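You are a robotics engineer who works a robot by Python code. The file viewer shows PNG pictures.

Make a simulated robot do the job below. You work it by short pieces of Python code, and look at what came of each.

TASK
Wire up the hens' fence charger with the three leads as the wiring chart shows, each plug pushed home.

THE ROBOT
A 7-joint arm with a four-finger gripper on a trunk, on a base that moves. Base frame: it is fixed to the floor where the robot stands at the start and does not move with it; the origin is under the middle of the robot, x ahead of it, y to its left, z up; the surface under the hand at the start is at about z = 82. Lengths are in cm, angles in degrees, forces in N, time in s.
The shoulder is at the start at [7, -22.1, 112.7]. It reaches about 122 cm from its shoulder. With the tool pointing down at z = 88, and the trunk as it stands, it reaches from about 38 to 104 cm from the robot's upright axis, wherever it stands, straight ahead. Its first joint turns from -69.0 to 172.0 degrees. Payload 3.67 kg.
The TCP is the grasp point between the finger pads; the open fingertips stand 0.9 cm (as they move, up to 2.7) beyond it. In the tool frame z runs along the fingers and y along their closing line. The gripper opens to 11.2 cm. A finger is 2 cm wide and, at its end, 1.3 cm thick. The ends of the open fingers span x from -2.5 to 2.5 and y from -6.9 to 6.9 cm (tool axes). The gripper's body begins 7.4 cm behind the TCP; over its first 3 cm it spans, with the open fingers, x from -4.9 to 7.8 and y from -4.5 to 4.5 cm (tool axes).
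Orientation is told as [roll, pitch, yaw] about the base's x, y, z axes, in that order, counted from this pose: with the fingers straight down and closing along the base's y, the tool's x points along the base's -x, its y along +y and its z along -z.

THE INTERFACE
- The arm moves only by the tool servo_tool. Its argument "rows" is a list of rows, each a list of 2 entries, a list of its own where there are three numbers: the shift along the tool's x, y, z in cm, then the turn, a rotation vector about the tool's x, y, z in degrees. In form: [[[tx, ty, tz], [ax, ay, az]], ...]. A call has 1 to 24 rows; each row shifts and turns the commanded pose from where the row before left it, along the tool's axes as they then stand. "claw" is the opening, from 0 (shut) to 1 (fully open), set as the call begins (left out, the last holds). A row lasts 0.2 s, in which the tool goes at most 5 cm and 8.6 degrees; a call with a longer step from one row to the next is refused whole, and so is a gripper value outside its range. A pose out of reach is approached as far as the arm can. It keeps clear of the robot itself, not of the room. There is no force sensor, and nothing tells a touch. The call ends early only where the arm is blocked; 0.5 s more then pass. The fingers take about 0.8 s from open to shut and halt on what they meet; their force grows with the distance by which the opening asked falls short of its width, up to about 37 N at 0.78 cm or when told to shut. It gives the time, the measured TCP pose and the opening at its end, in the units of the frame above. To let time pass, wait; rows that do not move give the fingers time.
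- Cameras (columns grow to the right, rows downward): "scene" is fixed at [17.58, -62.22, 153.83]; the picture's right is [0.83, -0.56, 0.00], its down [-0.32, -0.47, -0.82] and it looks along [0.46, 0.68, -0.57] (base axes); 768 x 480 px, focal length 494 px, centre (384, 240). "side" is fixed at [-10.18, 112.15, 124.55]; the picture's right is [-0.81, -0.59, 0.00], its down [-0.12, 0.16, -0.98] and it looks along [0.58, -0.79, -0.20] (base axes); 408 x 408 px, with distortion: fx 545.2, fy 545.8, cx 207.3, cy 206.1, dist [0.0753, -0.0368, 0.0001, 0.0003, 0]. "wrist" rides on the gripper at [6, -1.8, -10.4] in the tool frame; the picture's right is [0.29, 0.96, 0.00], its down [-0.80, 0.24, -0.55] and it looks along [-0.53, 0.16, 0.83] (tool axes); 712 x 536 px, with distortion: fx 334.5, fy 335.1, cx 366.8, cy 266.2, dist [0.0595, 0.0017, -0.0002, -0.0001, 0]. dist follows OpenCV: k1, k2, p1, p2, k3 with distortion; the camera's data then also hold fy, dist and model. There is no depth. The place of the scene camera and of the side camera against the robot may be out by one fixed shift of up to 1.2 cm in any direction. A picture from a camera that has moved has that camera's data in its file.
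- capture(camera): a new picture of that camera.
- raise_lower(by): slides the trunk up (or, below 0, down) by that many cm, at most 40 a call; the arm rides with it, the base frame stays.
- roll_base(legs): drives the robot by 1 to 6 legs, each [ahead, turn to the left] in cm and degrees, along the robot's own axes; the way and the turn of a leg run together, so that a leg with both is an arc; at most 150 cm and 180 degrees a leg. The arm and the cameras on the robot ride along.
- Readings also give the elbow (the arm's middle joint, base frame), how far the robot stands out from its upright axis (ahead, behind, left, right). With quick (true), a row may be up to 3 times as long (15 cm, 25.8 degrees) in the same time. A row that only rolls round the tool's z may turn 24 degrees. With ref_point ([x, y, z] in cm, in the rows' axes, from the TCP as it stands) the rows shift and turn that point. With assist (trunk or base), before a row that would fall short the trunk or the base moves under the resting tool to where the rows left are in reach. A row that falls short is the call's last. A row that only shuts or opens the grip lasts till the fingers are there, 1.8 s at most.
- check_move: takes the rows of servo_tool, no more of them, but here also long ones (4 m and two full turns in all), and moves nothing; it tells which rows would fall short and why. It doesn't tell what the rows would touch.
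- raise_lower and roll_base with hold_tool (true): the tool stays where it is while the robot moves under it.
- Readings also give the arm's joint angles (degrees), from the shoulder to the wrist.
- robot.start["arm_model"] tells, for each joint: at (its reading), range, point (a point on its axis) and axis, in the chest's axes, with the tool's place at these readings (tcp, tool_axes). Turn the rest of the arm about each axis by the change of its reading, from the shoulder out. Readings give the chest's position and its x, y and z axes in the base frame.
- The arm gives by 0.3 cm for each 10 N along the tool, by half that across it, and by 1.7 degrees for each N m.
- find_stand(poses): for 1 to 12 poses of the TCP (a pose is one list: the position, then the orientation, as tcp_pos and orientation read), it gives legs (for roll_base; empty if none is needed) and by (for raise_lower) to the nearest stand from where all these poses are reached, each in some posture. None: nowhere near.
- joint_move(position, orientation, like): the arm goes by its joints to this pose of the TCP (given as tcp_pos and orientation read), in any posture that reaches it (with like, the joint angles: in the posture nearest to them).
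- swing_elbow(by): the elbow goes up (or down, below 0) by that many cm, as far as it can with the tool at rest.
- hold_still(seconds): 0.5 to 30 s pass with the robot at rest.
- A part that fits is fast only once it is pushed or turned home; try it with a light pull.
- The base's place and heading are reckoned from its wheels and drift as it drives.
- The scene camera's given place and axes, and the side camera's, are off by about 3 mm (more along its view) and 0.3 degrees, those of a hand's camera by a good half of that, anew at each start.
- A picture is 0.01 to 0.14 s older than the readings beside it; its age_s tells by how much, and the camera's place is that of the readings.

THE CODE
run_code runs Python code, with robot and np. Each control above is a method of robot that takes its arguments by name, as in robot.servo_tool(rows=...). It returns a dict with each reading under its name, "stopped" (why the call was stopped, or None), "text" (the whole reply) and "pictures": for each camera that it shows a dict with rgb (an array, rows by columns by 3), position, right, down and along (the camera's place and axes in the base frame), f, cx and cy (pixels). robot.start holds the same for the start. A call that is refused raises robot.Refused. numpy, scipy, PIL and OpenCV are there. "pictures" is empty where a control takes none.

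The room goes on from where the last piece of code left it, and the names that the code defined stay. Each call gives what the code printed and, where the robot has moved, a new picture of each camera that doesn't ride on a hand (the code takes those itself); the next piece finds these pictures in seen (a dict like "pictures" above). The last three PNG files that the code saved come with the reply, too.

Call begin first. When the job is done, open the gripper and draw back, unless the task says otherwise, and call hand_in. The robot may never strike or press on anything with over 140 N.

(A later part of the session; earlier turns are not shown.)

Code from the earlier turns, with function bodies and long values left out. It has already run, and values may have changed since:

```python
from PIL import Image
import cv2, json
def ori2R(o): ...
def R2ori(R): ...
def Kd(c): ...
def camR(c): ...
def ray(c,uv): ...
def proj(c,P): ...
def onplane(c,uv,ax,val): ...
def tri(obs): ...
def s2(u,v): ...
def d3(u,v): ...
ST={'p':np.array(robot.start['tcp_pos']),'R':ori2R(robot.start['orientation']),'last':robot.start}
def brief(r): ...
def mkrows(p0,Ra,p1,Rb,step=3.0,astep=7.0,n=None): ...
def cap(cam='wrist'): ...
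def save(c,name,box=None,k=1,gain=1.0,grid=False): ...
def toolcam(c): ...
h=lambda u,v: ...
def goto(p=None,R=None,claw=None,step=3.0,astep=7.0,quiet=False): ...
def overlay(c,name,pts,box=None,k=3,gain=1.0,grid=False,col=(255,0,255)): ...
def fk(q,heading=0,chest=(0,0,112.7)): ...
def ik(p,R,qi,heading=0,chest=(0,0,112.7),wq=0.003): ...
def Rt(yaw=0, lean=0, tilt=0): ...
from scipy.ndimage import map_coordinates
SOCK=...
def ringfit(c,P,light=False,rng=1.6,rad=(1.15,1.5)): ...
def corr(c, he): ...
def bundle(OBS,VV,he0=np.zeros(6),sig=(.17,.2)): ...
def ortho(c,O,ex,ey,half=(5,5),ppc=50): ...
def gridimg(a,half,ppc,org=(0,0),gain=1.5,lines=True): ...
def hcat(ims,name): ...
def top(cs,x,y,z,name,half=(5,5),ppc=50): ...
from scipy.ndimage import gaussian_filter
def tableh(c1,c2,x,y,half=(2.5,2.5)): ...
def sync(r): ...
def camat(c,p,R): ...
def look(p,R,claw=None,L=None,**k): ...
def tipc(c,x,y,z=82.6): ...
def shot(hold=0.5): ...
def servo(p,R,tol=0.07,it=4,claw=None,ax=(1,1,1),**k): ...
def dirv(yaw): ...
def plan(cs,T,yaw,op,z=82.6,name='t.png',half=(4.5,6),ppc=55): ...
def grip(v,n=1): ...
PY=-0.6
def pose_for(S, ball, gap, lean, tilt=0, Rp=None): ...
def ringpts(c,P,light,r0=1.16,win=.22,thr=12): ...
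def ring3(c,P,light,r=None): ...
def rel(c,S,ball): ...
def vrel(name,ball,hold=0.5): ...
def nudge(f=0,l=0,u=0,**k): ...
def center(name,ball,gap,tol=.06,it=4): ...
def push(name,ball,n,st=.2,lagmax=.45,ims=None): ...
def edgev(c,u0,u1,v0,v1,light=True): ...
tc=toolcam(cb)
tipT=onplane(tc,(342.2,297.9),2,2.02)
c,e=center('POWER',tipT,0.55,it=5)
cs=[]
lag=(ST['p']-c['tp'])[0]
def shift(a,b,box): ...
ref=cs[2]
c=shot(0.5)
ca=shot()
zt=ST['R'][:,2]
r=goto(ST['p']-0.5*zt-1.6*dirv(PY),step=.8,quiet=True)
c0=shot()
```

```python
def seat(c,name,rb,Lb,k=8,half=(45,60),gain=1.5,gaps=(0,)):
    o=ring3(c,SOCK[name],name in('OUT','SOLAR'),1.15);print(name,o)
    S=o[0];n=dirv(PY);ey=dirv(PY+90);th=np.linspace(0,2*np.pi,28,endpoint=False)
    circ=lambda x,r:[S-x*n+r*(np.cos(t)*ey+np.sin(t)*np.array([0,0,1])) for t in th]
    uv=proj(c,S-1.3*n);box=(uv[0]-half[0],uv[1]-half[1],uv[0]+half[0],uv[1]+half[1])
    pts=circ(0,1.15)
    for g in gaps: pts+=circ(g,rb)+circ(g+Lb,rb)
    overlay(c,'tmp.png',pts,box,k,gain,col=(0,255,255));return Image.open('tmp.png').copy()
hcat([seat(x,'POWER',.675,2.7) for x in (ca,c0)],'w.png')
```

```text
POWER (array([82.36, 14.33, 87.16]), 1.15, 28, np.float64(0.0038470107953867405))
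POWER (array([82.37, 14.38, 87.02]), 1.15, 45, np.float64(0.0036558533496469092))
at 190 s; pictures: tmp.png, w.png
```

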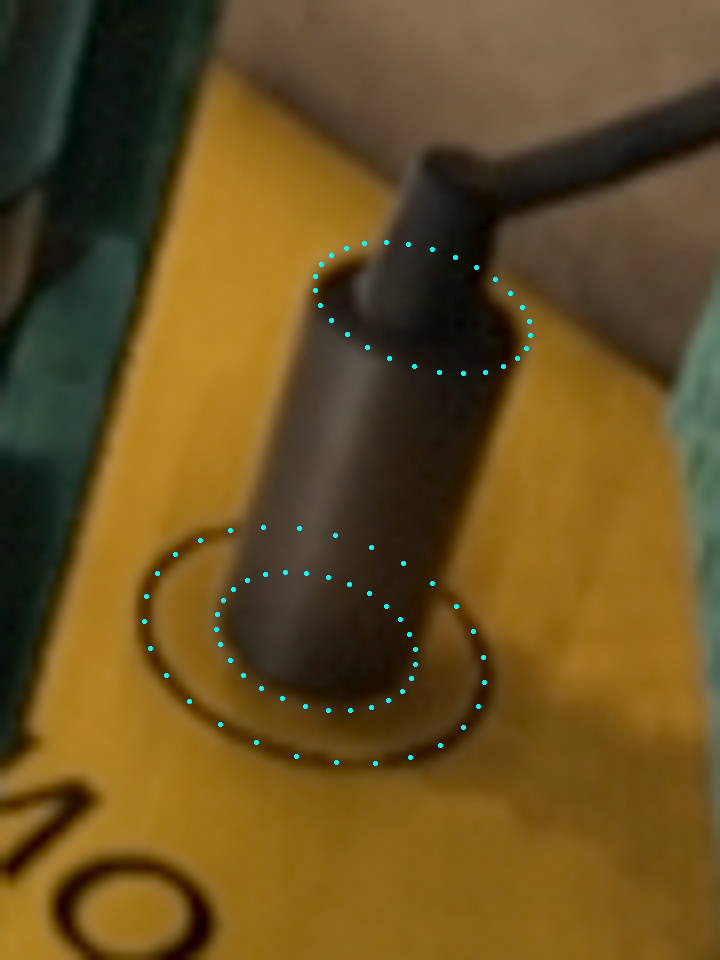

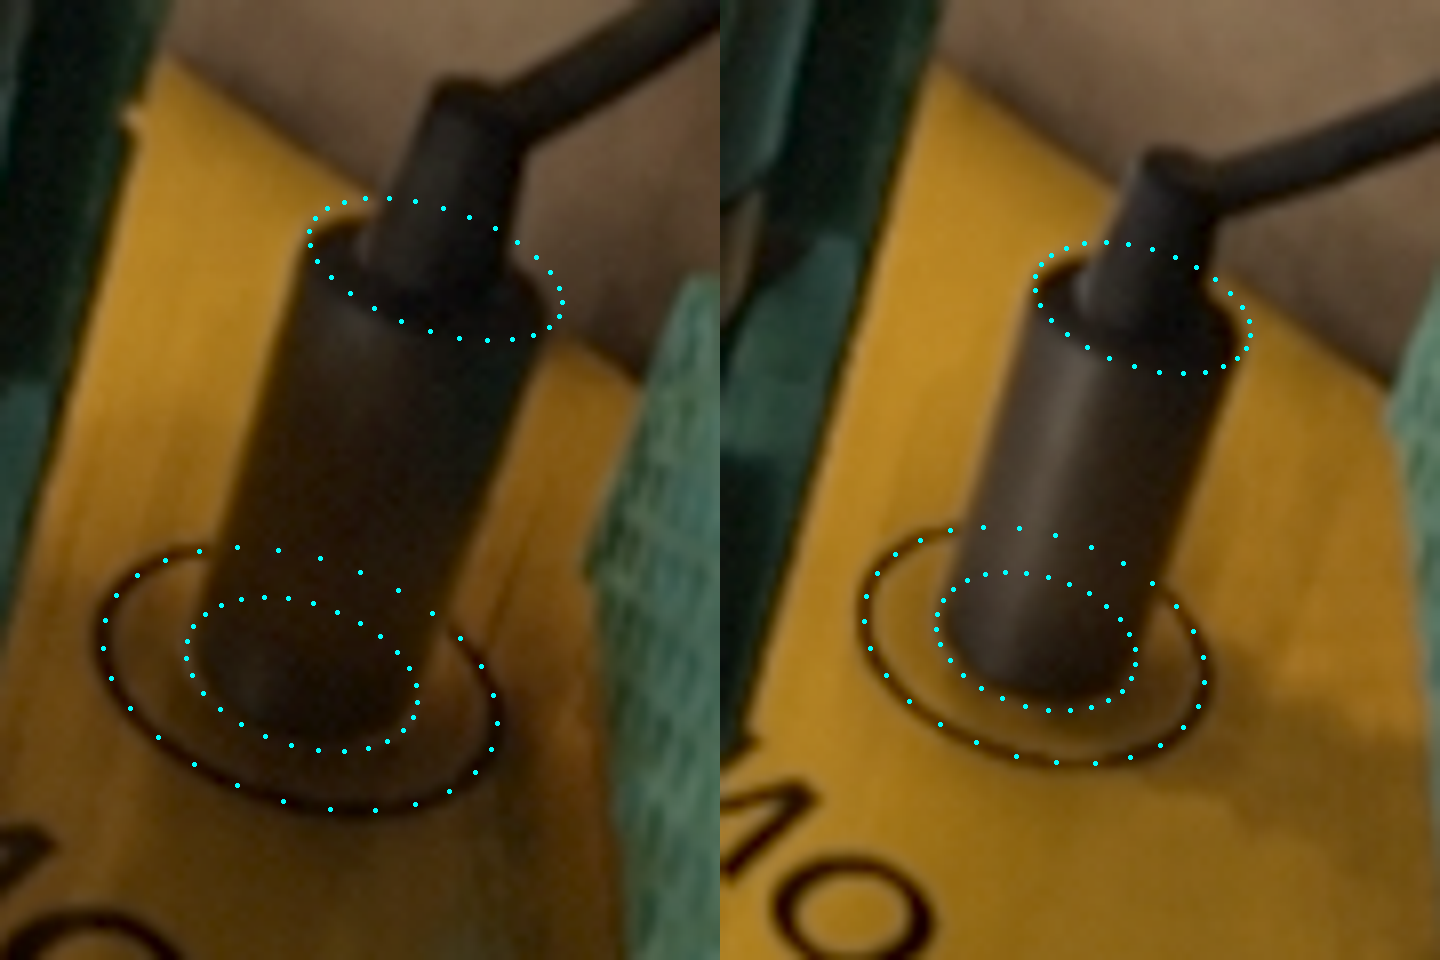

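```python
r=goto(ST['p']-3*zt-1*dirv(PY)+[0,0,1.5],step=1.5)
r=goto([70,22,97],Rt(-30,0),claw=.5)
r=goto([58,38,95],Rt(-110))
ca=look([55.5,39.5,90],Rt(-135),claw=.8)
top([ca],53,38,82.8,'t.png',half=(8,8))
print([onplane(seen['scene'],uv,2,82.2) for uv in [(304,237),(320,247),(315,220)]])
```

```text
t 191.2 tcp [76.25, 18.59, 93.44] ori [-41.1, -0.2, -0.8] open 3.05 stopped None j [149.9, 11.1, -6.2, 99.1, -36.4, -82.4, 57.0]
  err [ 0.21 -0.06  0.04] [-0.03 -0.26 -0.22] ["joints allow a turn about the tool's z of: [120.0, -250.0]"]
t 193.3 tcp [70.05, 22.07, 96.85] ori [-0.2, 0.0, -30.1] open 5.66 stopped None j [168.3, 18.1, -6.7, 112.0, -19.8, -55.4, 80.9]
  err [ 0.05  0.07 -0.15] [-0.17  0.1  -0.1 ] ["joints allow a turn about the tool's z of: [130.0, -290.0]"]
t 196.2 tcp [57.94, 38.06, 94.75] ori [0.1, 0.0, -110.1] open 5.66 stopped None j [161.4, -12.9, -7.2, 110.6, 17.9, -53.2, 146.1]
  err [-0.06  0.06 -0.25] [-0.03 -0.09 -0.1 ] ["joints allow a turn about the tool's z of: [10.0, -360.0]"]
t 197.4 tcp [55.44, 39.44, 89.82] ori [0.1, 0.5, -135.0] open 8.97 stopped None j [158.7, -15.3, -5.2, 113.2, 21.7, -47.8, 170.9]
  err [-0.06 -0.06 -0.18] [ 0.28 -0.42 -0.  ] ["joints allow a turn about the tool's z of: [0.0, -360.0]"]
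[array([59.03, 35.6 , 82.2 ]), array([60.35, 29.39, 82.2 ]), array([65.13, 41.24, 82.2 ])]
at 198 s; pictures: scene, side, t.png
```

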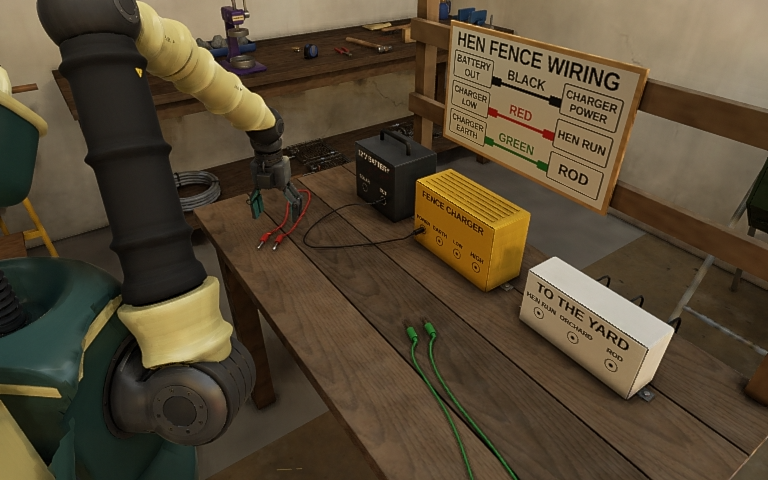

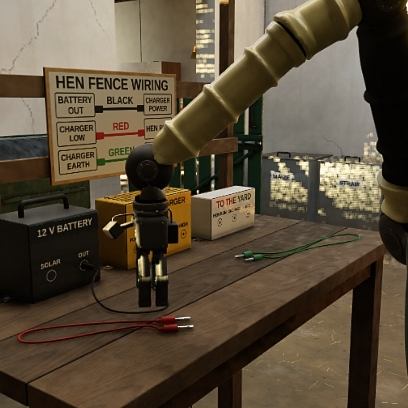

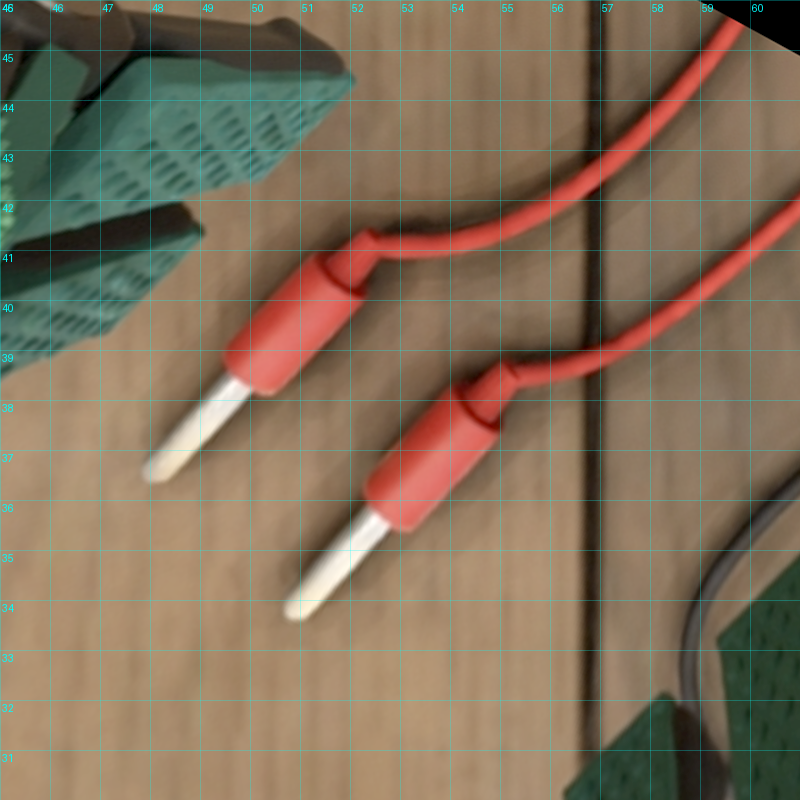

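```python
cb=look([51,35,90],Rt(-120),claw=.8)
yaw=-134;d=dirv(yaw);rt=dirv(yaw-90)
T=np.array([50.78,33.72,84.8])-6.7*d
plan([ca,cb],T,yaw,3.0,z=82.68,half=(5,7.5))
print(T)
```

```text
t 198.9 tcp [51.09, 35.04, 89.68] ori [0.2, 0.2, -120.3] open 8.91 stopped None j [164.6, -12.2, -0.7, 121.7, 17.2, -43.9, 160.2]
  err [ 0.09  0.04 -0.32] [ 0.07 -0.27 -0.3 ] ["joints allow a turn about the tool's z of: [10.0, -360.0]"]
[55.43 38.54 84.8 ]
at 199 s; pictures: scene, side, t.png
```

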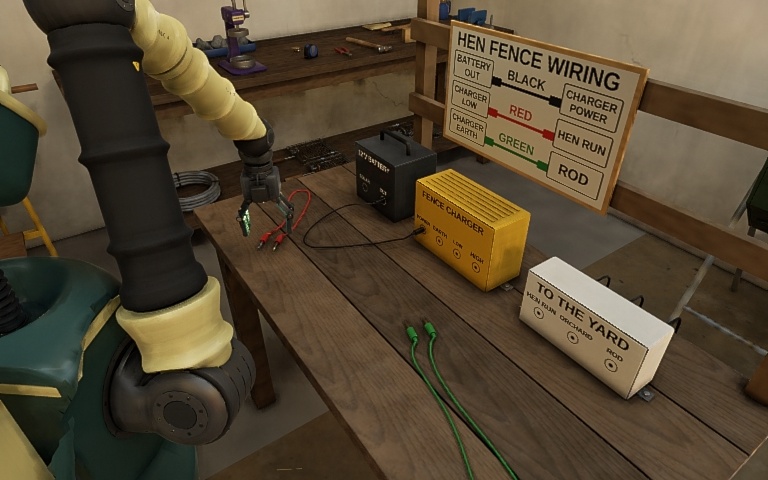

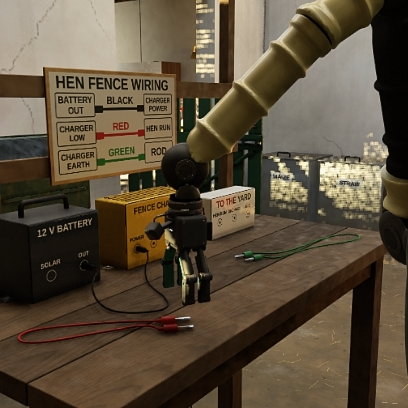

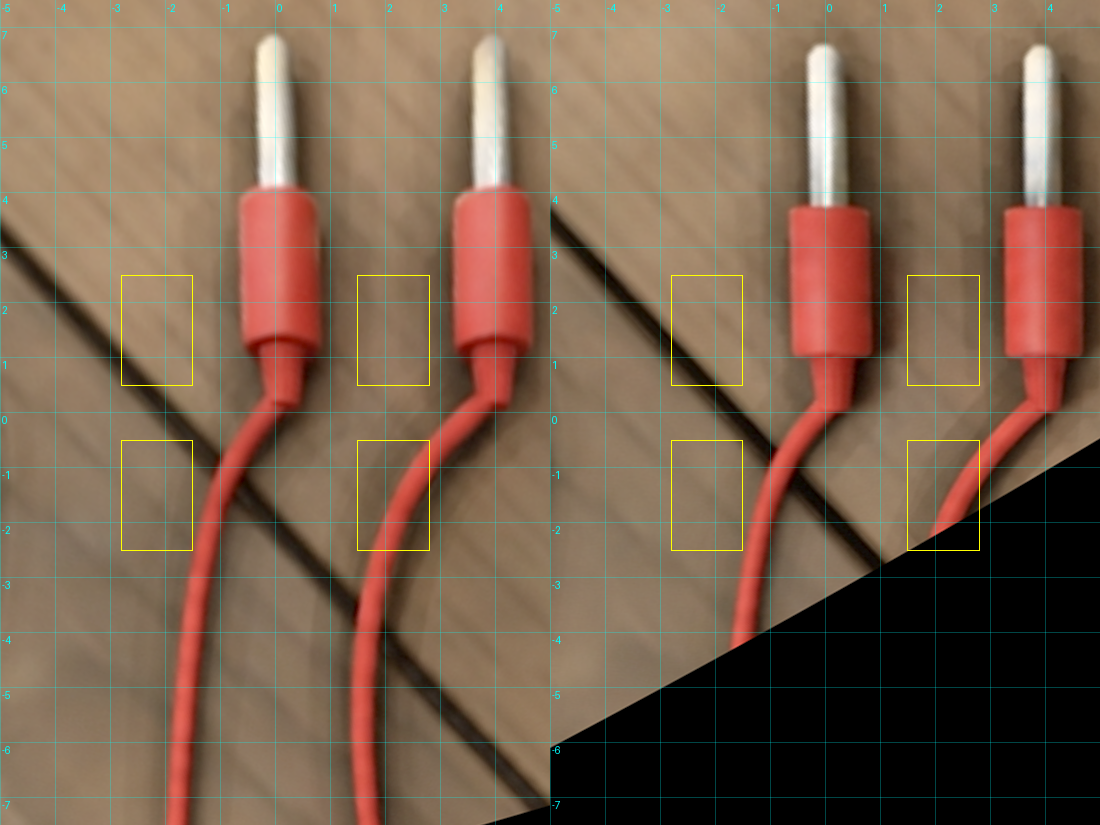

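```python
BC=T+2.42*d+0.08*rt
yaw=-132.4;d=dirv(yaw);rt=dirv(yaw-90)
T=BC-2.35*d
c=servo(T+2.2*d-0.3*rt+[0,0,2],Rt(yaw),claw=0.28,it=2)
c=servo(T+2.2*d-0.3*rt,Rt(yaw),step=1,it=2)
c1=servo(T-0.3*rt,Rt(yaw),step=0.6,it=2)
plan([c,c1],T,yaw,3.1,z=82.7,half=(5,7.5))
```

```text
servo: at [54.   36.83 86.73] err [-0.02  0.07 -0.07] [ 0.25 -0.09 -0.05] open 3.1 j [158.9, -13.9, -3.8, 118.5, 21.5, -42.5, 167.6]
servo: at [54.13 36.89 84.81] err [0.11 0.13 0.01] [-0.21  0.19 -0.02] open 3.1 j [157.1, -13.9, -3.8, 118.6, 22.0, -41.2, 167.1]
servo: at [55.49 38.45 84.68] err [-0.01  0.07 -0.12] [ 0.07 -0.08  0.02] open 3.13 j [155.3, -14.0, -4.5, 115.9, 22.2, -41.8, 167.1]
at 206 s; pictures: scene, side, t.png
```

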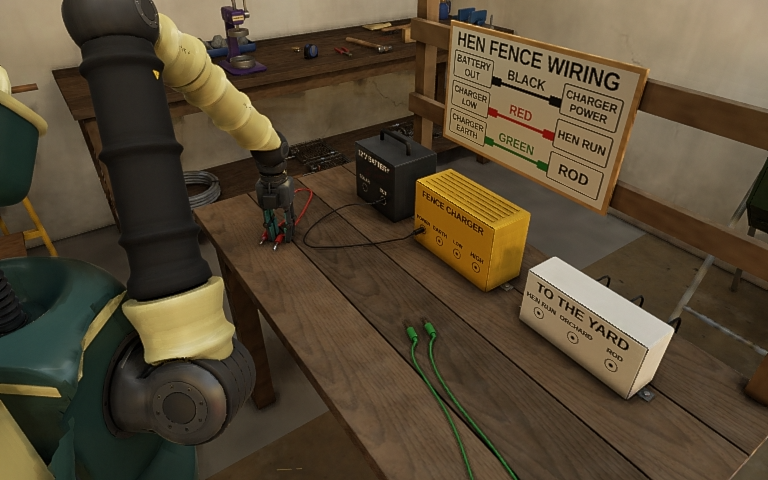

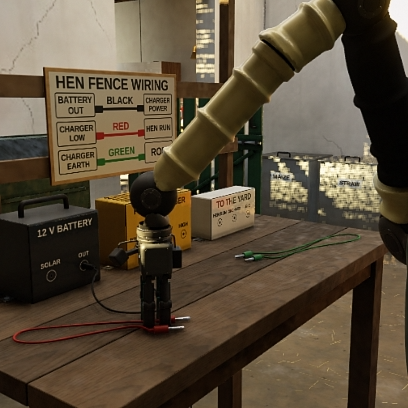

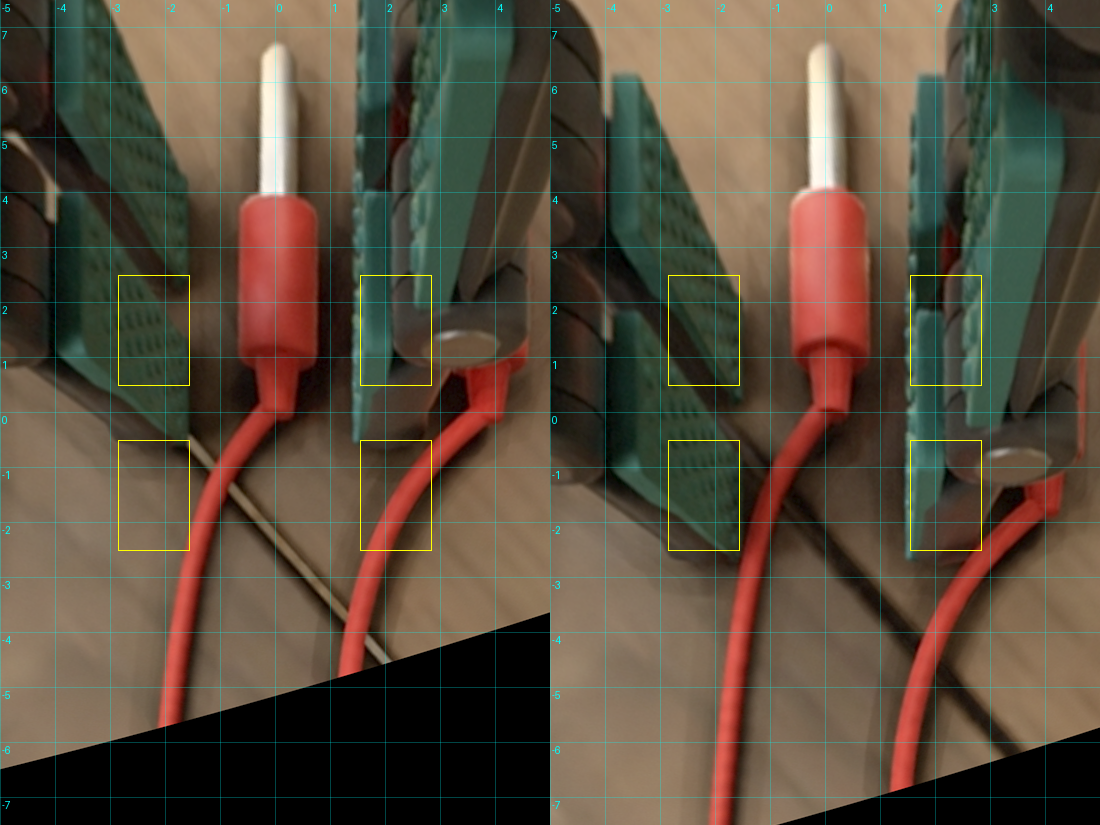

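```python
r=goto(ST['p']+0.15*rt+[0,0,.05],quiet=True)
r=grip(0.16);r=grip(0.0);brief(r)
ca=shot(0.5);print(ca['tp'])
r=goto(ST['p']+[0,0,3],step=1)
cb=shot(0.5)
hcat([save(x,'w.png',(280,130,440,380),4,1.4,20) for x in(ca,cb)],'w.png')
plan([ca],ca['tp'],yaw,1.4,z=82.71,half=(4,7.5))
```

```text
t 208.4 tcp [55.44, 38.51, 84.81] ori [0.0, 0.1, -132.4] open 1.38 stopped None j [155.3, -14.0, -4.4, 115.8, 22.3, -41.9, 167.2]
[55.43 38.5  84.8 ]
t 209.9 tcp [55.39, 38.51, 87.73] ori [0.0, 0.1, -132.4] open 1.38 stopped None j [157.8, -14.2, -4.7, 115.0, 21.4, -45.1, 167.9]
  err [ 0.03 -0.11 -0.21] [ 0.03 -0.05 -0.09] ["joints allow a turn about the tool's z of: [0.0, -360.0]"]
at 210 s; pictures: scene, side, w.png, t.png
```

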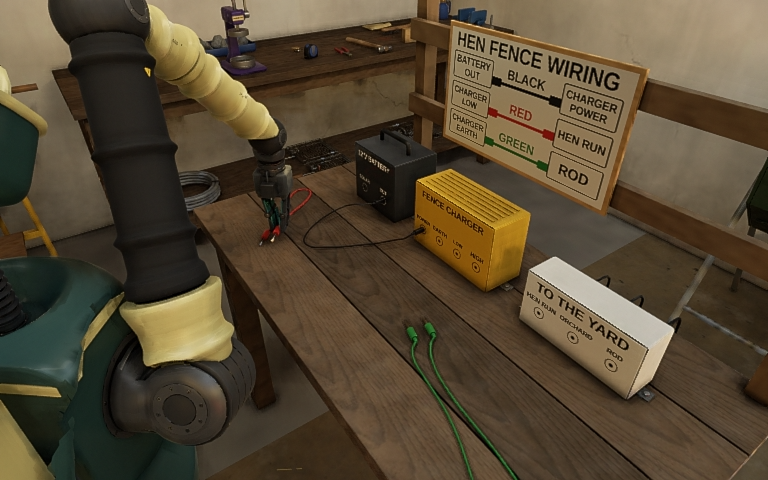

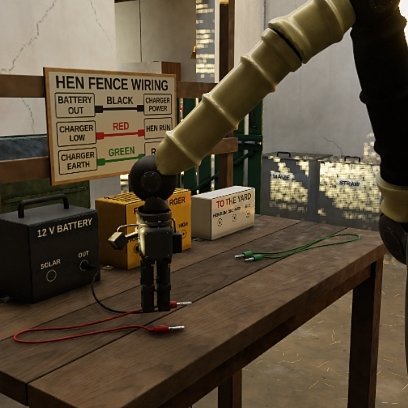

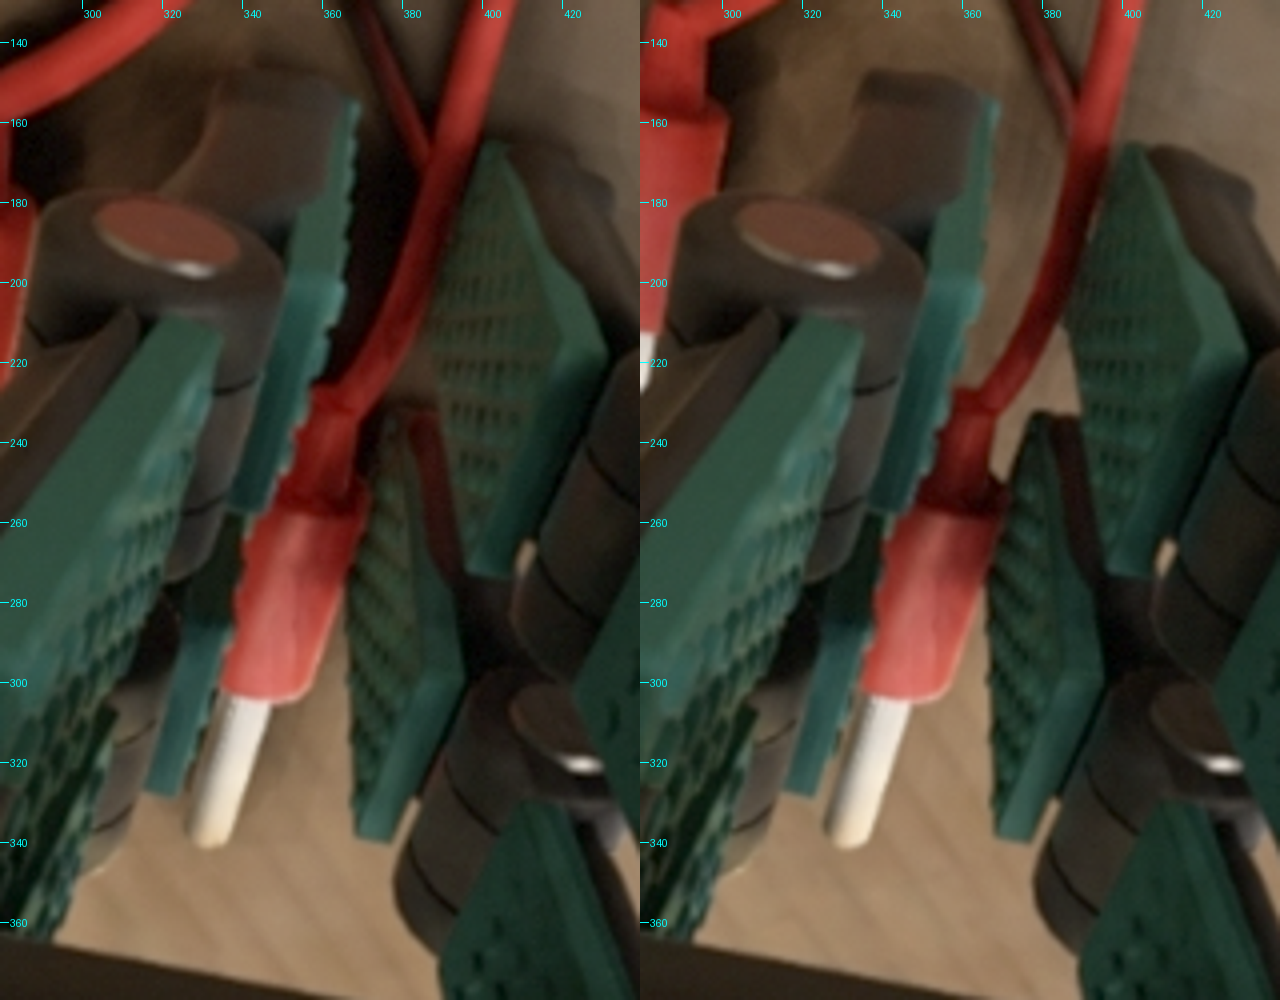

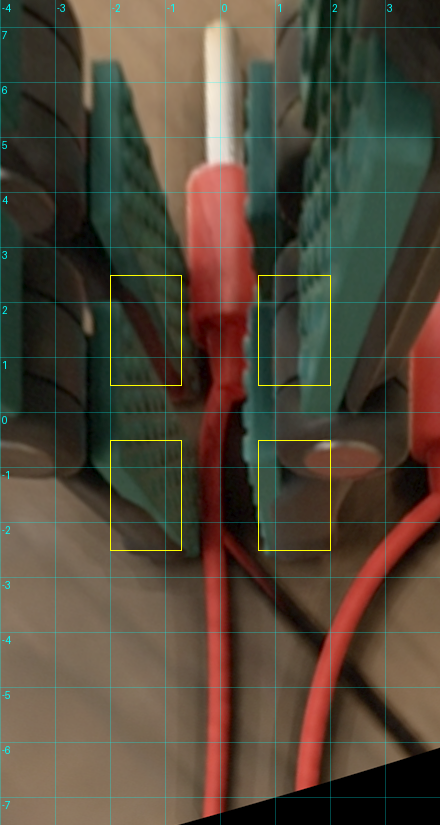

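```python
tc=toolcam(cb)
tipT=onplane(tc,(331.8,335.3),2,2.09);print(tipT,onplane(tc,(362,229),2,2.09))
r=goto(ST['p']+[0,0,6],step=2,quiet=True)
r=goto([54,22,95],Rt(-105),step=1.5,astep=6)
r=goto([60,8,95],Rt(-60),step=1.5,astep=6)
```

```text
[-6.7  -0.03  2.09] [-0.36 -0.25  2.09]
STOPPED/SHORT None ["out of reach, approached as far as the arm can: row 9 (row 9: the arm would meet the robot's body; short by 1.0 cm and 2.0 degrees)", "joints allow a turn about the tool's z of: [0.0, -310.0]"]
t 213.7 tcp [54.37, 27.19, 94.46] ori [0.2, 0.1, -114.0] open 1.38 stopped None j [169.6, -14.7, -11.7, 124.5, 21.3, -49.8, 140.3]
STOPPED/SHORT None ["out of reach, approached as far as the arm can: row 1 (row 1: the arm would meet the robot's body; short by 1.2 cm and 3.0 degrees)", "joints allow a turn about the tool's z of: [0.0, -310.0]"]
t 214.0 tcp [54.51, 27.13, 94.53] ori [0.2, 0.2, -113.4] open 1.38 stopped None j [169.6, -14.8, -11.9, 124.5, 21.5, -49.9, 139.4]
at 214 s; pictures: scene, side
```

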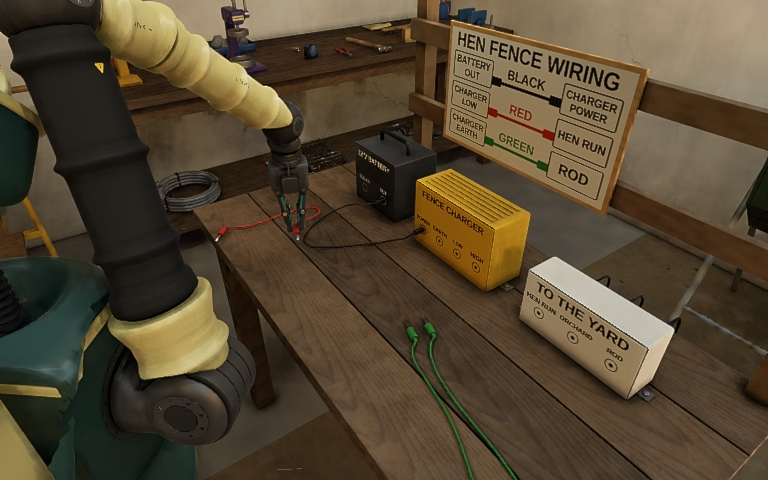

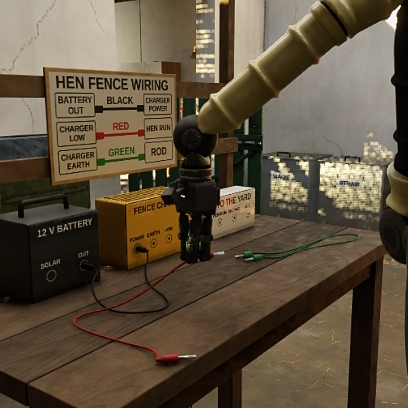

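```python
print(onplane(seen['scene'],(222,232),2,82.7),onplane(seen['scene'],(216,240),2,82.7))
r=robot.swing_elbow(by=-3);brief(r);print(r['elbow'],r['text'][-420:-250]);sync(r)
r=robot.roll_base(legs=[[0,-28]],hold_tool=True);print(r['text']);sync(r)
```

```text
[42.22 48.84 82.7 ] [39.75 46.15 82.7 ]
t 214.5 tcp [54.51, 27.14, 94.54] ori [0.2, 0.2, -113.4] open 1.38 stopped None j [169.6, -14.8, -11.9, 124.5, 21.5, -49.9, 139.5]
[20.2, 8.68, 144.88] .2, -113.4]
opening: 1.38
joint angles: [169.6, -14.8, -11.9, 124.5, 21.5, -49.9, 139.5]
elbow: [20.2, 8.68, 144.88]
out of reach, approached as far as the arm can: row 1
clock: 215.1
tcp_pos: [54.51, 27.22, 94.49]
orientation: [0.2, 0.2, -113.4]
opening: 1.38
joint angles: [169.6, -14.9, -11.9, 124.5, 21.6, -49.9, 139.5]
elbow: [19.73, 8.79, 144.83]
trunk travel left (down, up): [-40.7, 43.3]
robot x, y, heading: [0.03, -0.11, 50.0]
stands out: [63.7, 28.0, 30.0, 30.4]
chest position: [-0.03, 0.13, 95.93]
chest axes: [[0.6453, 0.7639, -0.0001], [-0.7639, 0.6453, 0.0003], [0.0003, -0.0001, 1.0]]
cut short: leg 1
at 215 s; pictures: scene, side
```

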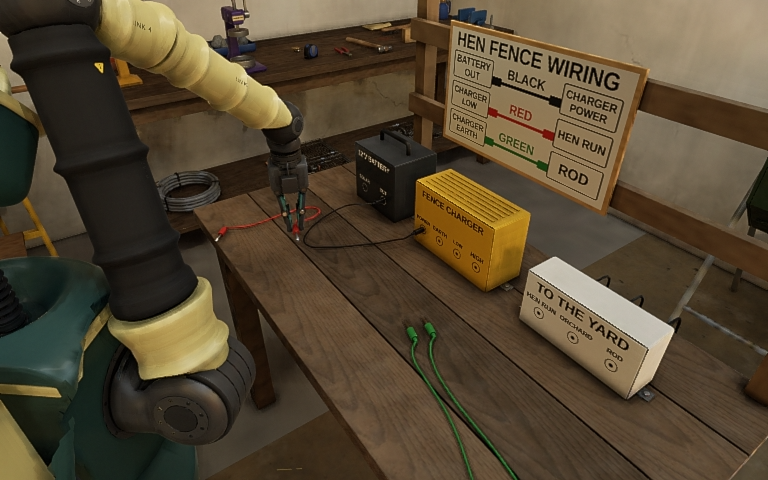

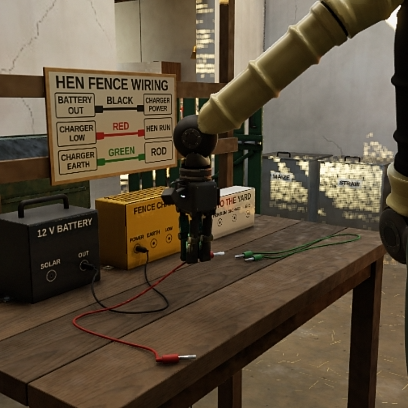

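```python
def chk(p,R):
    rows=mkrows(ST['p'],ST['R'],np.array(p,float),R,3,7)
    t=robot.check_move(rows=rows[:24])['text'];print(p,t[:400]);return t
chk([64,26,93],Rt(-113));chk([66,26,93],Rt(-80));chk([60,30,92],Rt(-113))
```

```text
[64, 26, 93] every row is in reach
[66, 26, 93] every row is in reach
[60, 30, 92] every row is in reach
at 215 s; pictures: scene, side
```

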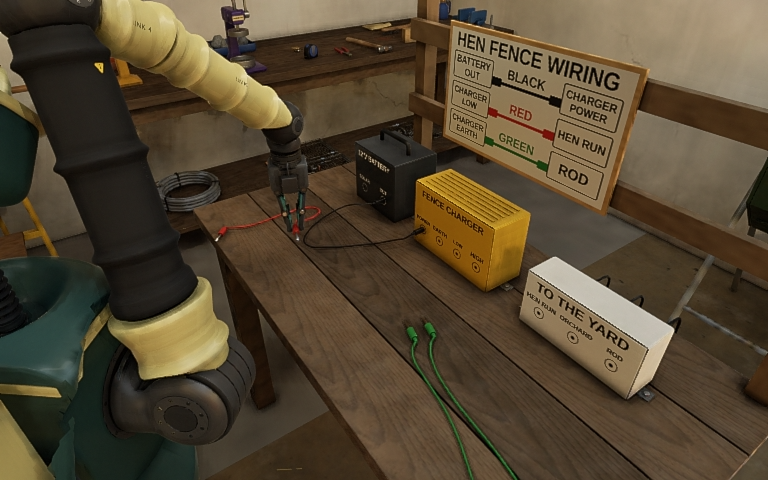

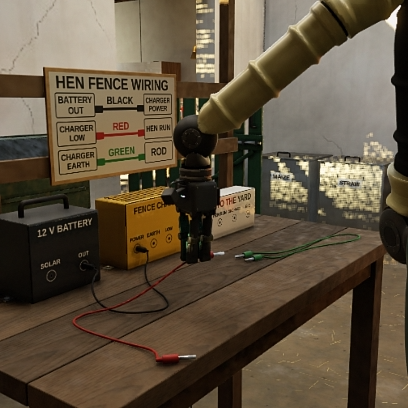

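```python
r=goto([62,25,95],Rt(-100),step=1.5,astep=5)
r=goto([66,15,95],Rt(-70),step=1.5,astep=5)
if not r['bad']:
    r=robot.roll_base(legs=[[0,-28]],hold_tool=True);print(r['text']);sync(r)
```

```text
t 216.7 tcp [61.75, 24.97, 94.93] ori [-0.1, -0.1, -100.2] open 1.38 stopped None j [166.2, -7.2, -16.0, 119.5, 13.8, -50.0, 126.9]
  err [-0.25 -0.03 -0.07] [-0.08  0.12 -0.2 ] ["joints allow a turn about the tool's z of: [30.0, -360.0]"]
t 218.7 tcp [65.87, 14.85, 95.18] ori [0.2, -0.2, -70.3] open 1.38 stopped None j [169.7, 0.1, -23.6, 122.2, 5.0, -48.4, 93.4]
  err [-0.13 -0.15  0.18] [-0.12 -0.26 -0.3 ] ["joints allow a turn about the tool's z of: [60.0, -260.0]"]
clock: 223.8
tcp_pos: [65.97, 15.04, 95.22]
orientation: [-0.1, 0.0, -69.7]
opening: 1.38
joint angles: [161.9, -10.7, 4.5, 108.4, 11.1, -53.1, 92.7]
elbow: [28.85, -1.47, 143.2]
trunk travel left (down, up): [-40.7, 43.3]
robot x, y, heading: [0.2, -0.33, 22.2]
stands out: [72.2, 28.0, 30.0, 30.0]
chest position: [-0.04, 0.13, 95.93]
chest axes: [[0.927, 0.375, -0.0001], [-0.375, 0.927, 0.0001], [0.0002, -0.0001, 1.0]]
at 224 s; pictures: scene, side
```

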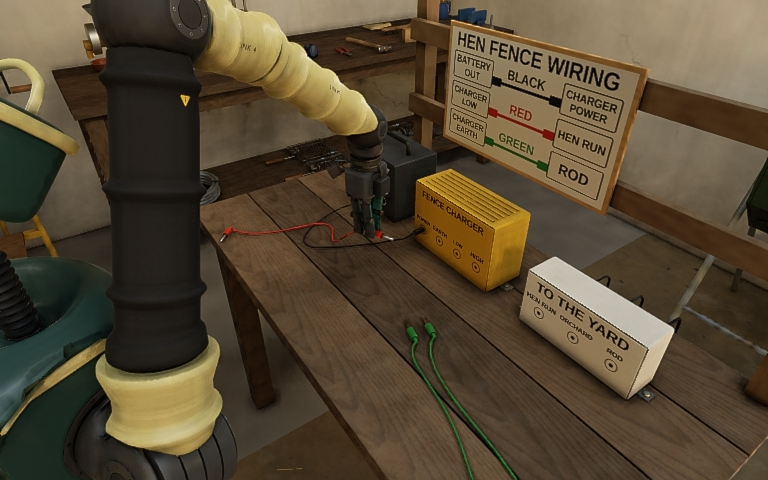

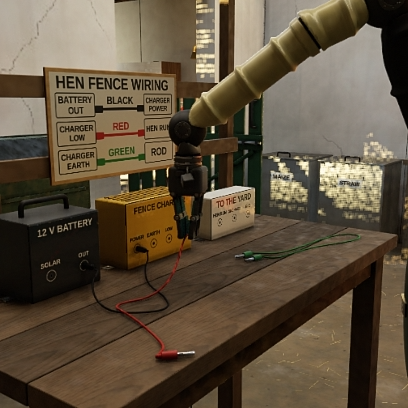

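```python
r=goto([62,2,94],Rt(-65),step=1.2,astep=5)
r=goto([61,-13,93],Rt(-65),step=1.0,astep=5)
```

```text
t 226.8 tcp [61.98, 1.9, 94.04] ori [0.0, 0.1, -65.1] open 1.38 stopped None j [169.0, -3.9, -1.5, 122.0, 5.6, -47.2, 82.6]
  err [-0.02 -0.1   0.04] [ 0.09  0.04 -0.1 ] ["joints allow a turn about the tool's z of: [40.0, -320.0]"]
t 230.5 tcp [61.06, -12.81, 92.95] ori [0.0, 0.1, -65.2] open 1.38 stopped None j [169.6, -7.5, -21.6, 128.4, 15.2, -45.6, 56.2]
  err [ 0.06  0.19 -0.05] [ 0.09  0.04 -0.2 ] ["joints allow a turn about the tool's z of: [30.0, -220.0]"]
at 230 s; pictures: scene, side
```

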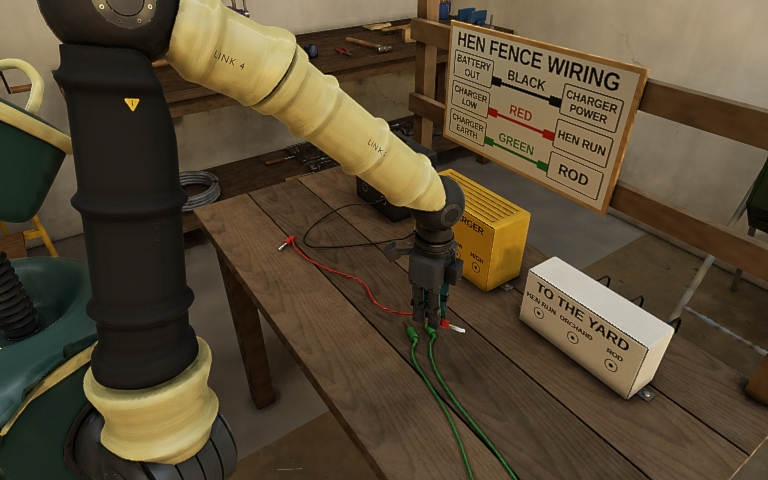

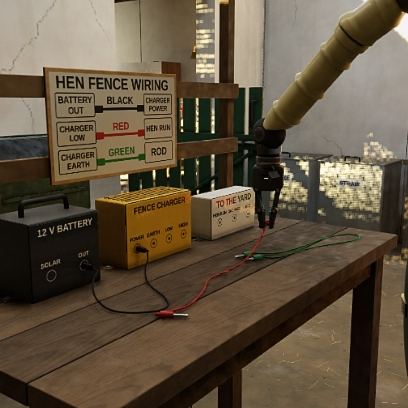

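```python
r=goto([62,-19,104],Rt(-60),step=1.0,astep=5)
```

```text
STOPPED/SHORT None ["out of reach, approached as far as the arm can: row 12 (row 12: the arm would meet the robot's body; short by 0.8 cm and 0.0 degrees)", "joints allow a turn about the tool's z of: [0.0, -210.0]"]
t 233.4 tcp [61.74, -18.11, 102.31] ori [-0.1, 0.1, -61.1] open 1.38 stopped None j [169.6, -15.9, -35.6, 121.9, 21.8, -60.7, 37.8]
at 233 s; pictures: scene, side
```

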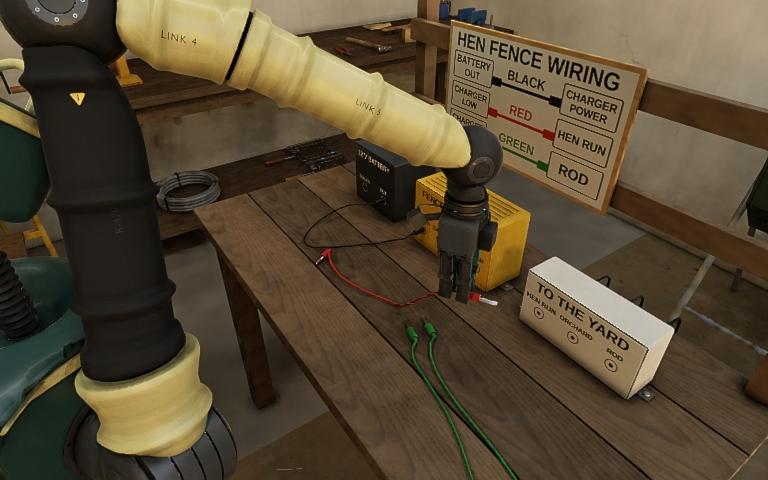

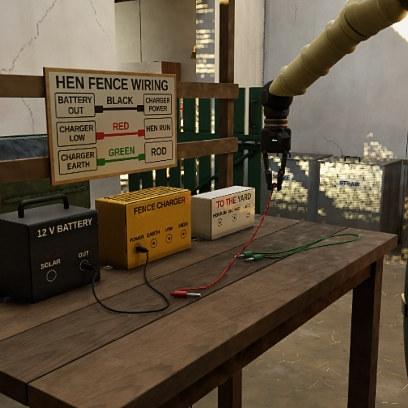

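```python
r=goto([68,-19,102],Rt(-50),step=1.5,astep=5)
if not r['bad']: r=goto([68,-26,102],Rt(-45),step=1.0,astep=5)
sA=cap('scene')
r=goto([70,-8,98],Rt(-20),step=1.5,astep=5)
r=goto([70,2.5,90],Rt(0),step=1.5,astep=5)
c=shot()
save(c,'w.png',k=2,gain=1.2)
```

```text
t 234.8 tcp [68.21, -18.94, 102.29] ori [0.1, 0.0, -49.5] open 1.38 stopped None j [165.9, -9.6, -33.8, 114.3, 18.2, -60.2, 30.6]
  err [0.21 0.06 0.29] [ 0.06 -0.08  0.5 ] ["joints allow a turn about the tool's z of: [20.0, -210.0]"]
t 236.6 tcp [68.28, -26.21, 102.28] ori [0.2, 0.0, -44.9] open 1.38 stopped None j [165.1, -6.1, -40.0, 113.4, 16.4, -59.8, 20.2]
  err [ 0.28 -0.21  0.28] [ 0.14 -0.14  0.1 ] ["joints allow a turn about the tool's z of: [40.0, -200.0]"]
t 239.6 tcp [70.2, -7.96, 98.26] ori [0.2, 0.0, -19.9] open 1.38 stopped None j [163.3, -10.1, -21.8, 113.0, 18.5, -56.2, 12.7]
  err [0.2  0.04 0.26] [ 0.19 -0.07  0.1 ] ["joints allow a turn about the tool's z of: [20.0, -250.0]"]
t 241.8 tcp [70.14, 2.48, 90.09] ori [0.0, -0.1, 0.4] open 1.34 stopped None j [158.1, -10.0, -9.7, 113.1, 17.4, -47.7, 4.3]
  err [ 0.14 -0.02  0.09] [ 0.  -0.1  0.4] ["joints allow a turn about the tool's z of: [10.0, -240.0]"]
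at 242 s; pictures: scene, side, w.png
```

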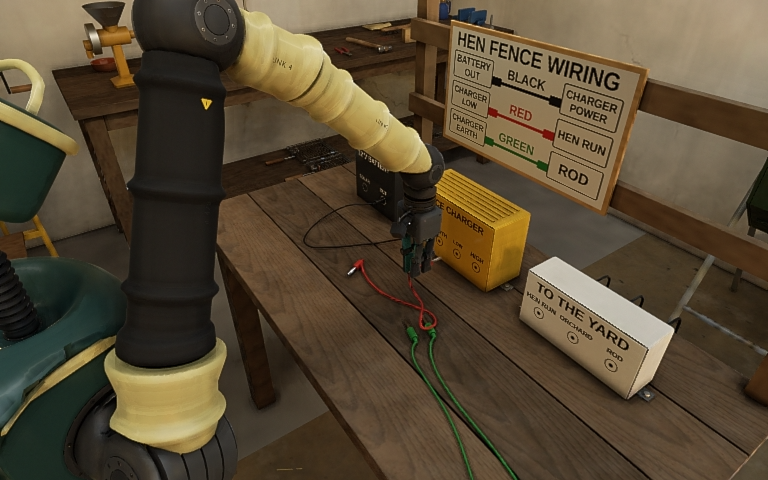

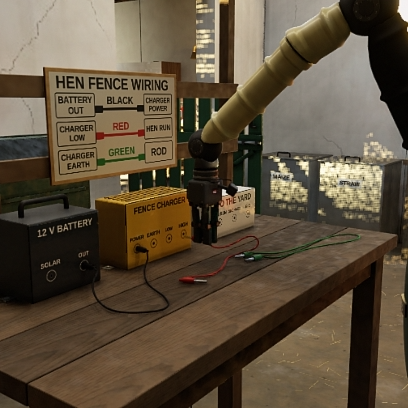

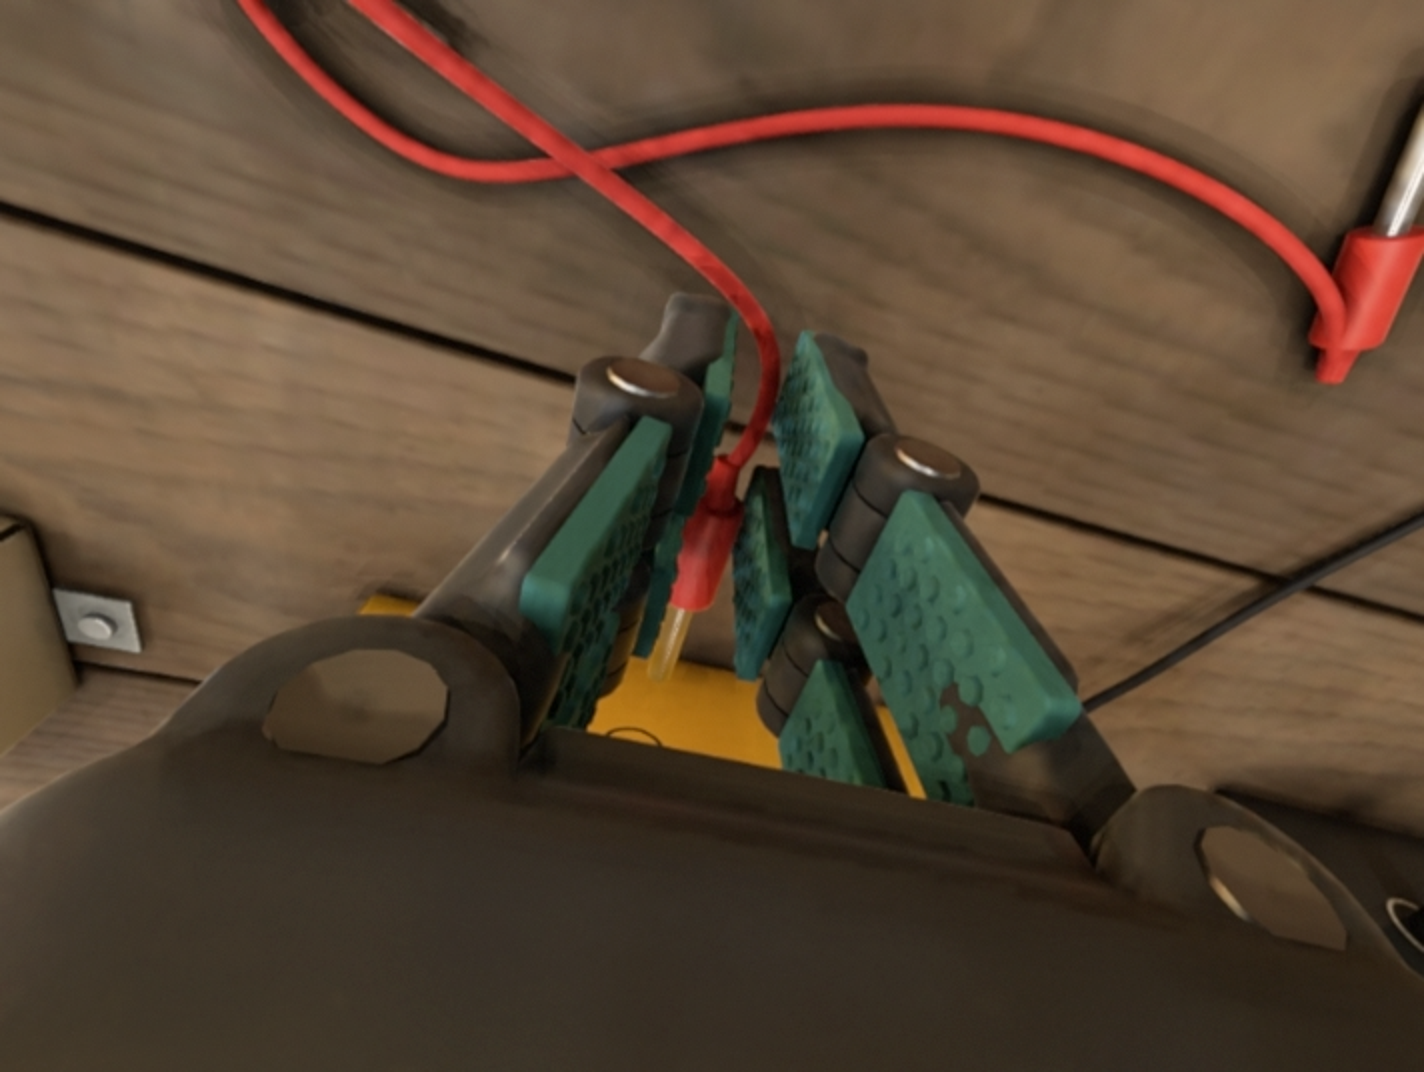

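```python
a=onplane(c,h(0,208),2,82);b=onplane(c,h(1424,618),2,82);print(a,b,'plank yaw',np.degrees(np.arctan2(*(b-a)[1::-1]))-90)
def find(c,k,P=None):
    P=SOCK[k] if P is None else P
    o=ringfit2(c,P,k in('OUT','SOLAR'))
    return o
def ringfit2(c,P,light,rng=1.6):
    g=c['rgb'].astype(float).mean(2);n=161
    I=ortho(c,P,(0,1,0),(0,0,1),(4,4),20).astype(float).mean(2);I=np.log(I+10)*(1 if light else -1)
    th=np.linspace(0,2*np.pi,48,endpoint=False)
    def score(y,z):
        f=lambda rr:map_coordinates(I,[(4-z-rr*np.sin(th))*20-.5,(y+rr*np.cos(th)+4)*20-.5],order=1)
        return np.mean(np.clip(np.minimum(f(1.15)-f(1.4),f(1.15)-f(.9)),-.05,.3))
    b=max((score(y,z),y,z) for y in np.arange(-rng,rng+.01,.1) for z in np.arange(-1,1.01,.1))
    return ring3(c,P+np.array([0,b[1],b[2]]),light,1.15)
SOCK.update({'LOW':np.array([82.25,2.7,87.]),'EARTH':np.array([82.3,8.8,87.]),'HIGH':np.array([82.2,-3.4,87.])})
L=[]
look([71,2.7,89.5],Rt(0,0,15),L=L)
look([71,8.0,89.5],Rt(0,0,15),L=L)
for x in L:
    for k in('LOW','EARTH','HIGH'):
        try: print(k,find(x,k))
        except Exception as ex: print(k,ex)
hcat([save(x,'w.png',(230,200,460,400),3,1.2,20) for x in L],'w.png')
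```

```text
[ 72.47 -15.31  82.  ] [72.54 27.64 82.  ] plank yaw -0.10201640538222989
t 243.4 tcp [71.06, 2.68, 89.82] ori [0.1, -15.3, 0.4] open 1.34 stopped None j [161.1, -12.9, -8.6, 119.8, 20.5, -29.7, 2.7]
  err [ 0.06 -0.02  0.32] [ 0.1  -0.3   0.43] ["joints allow a turn about the tool's z of: [10.0, -250.0]"]
t 244.9 tcp [71.03, 8.07, 89.59] ori [0.1, -15.0, 0.3] open 1.34 stopped None j [160.1, -15.1, -4.5, 116.8, 18.9, -30.9, 9.3]
  err [0.03 0.07 0.09] [0.1  0.   0.33] ["joints allow a turn about the tool's z of: [0.0, -250.0]"]
LOW (array([82.08,  2.59, 87.08]), 1.15, 34, np.float64(0.0052836614694057316))
EARTH (array([81.28,  7.54, 87.23]), 1.15, 16, np.float64(0.012398489012207747))
HIGH None
LOW None
EARTH (array([82.13,  8.84, 87.05]), 1.15, 55, np.float64(0.002044347463595386))
HIGH (array([82.23, -3.63, 86.96]), 1.15, 72, np.float64(0.0038142396648241927))
at 245 s; pictures: scene, side, w.png
```

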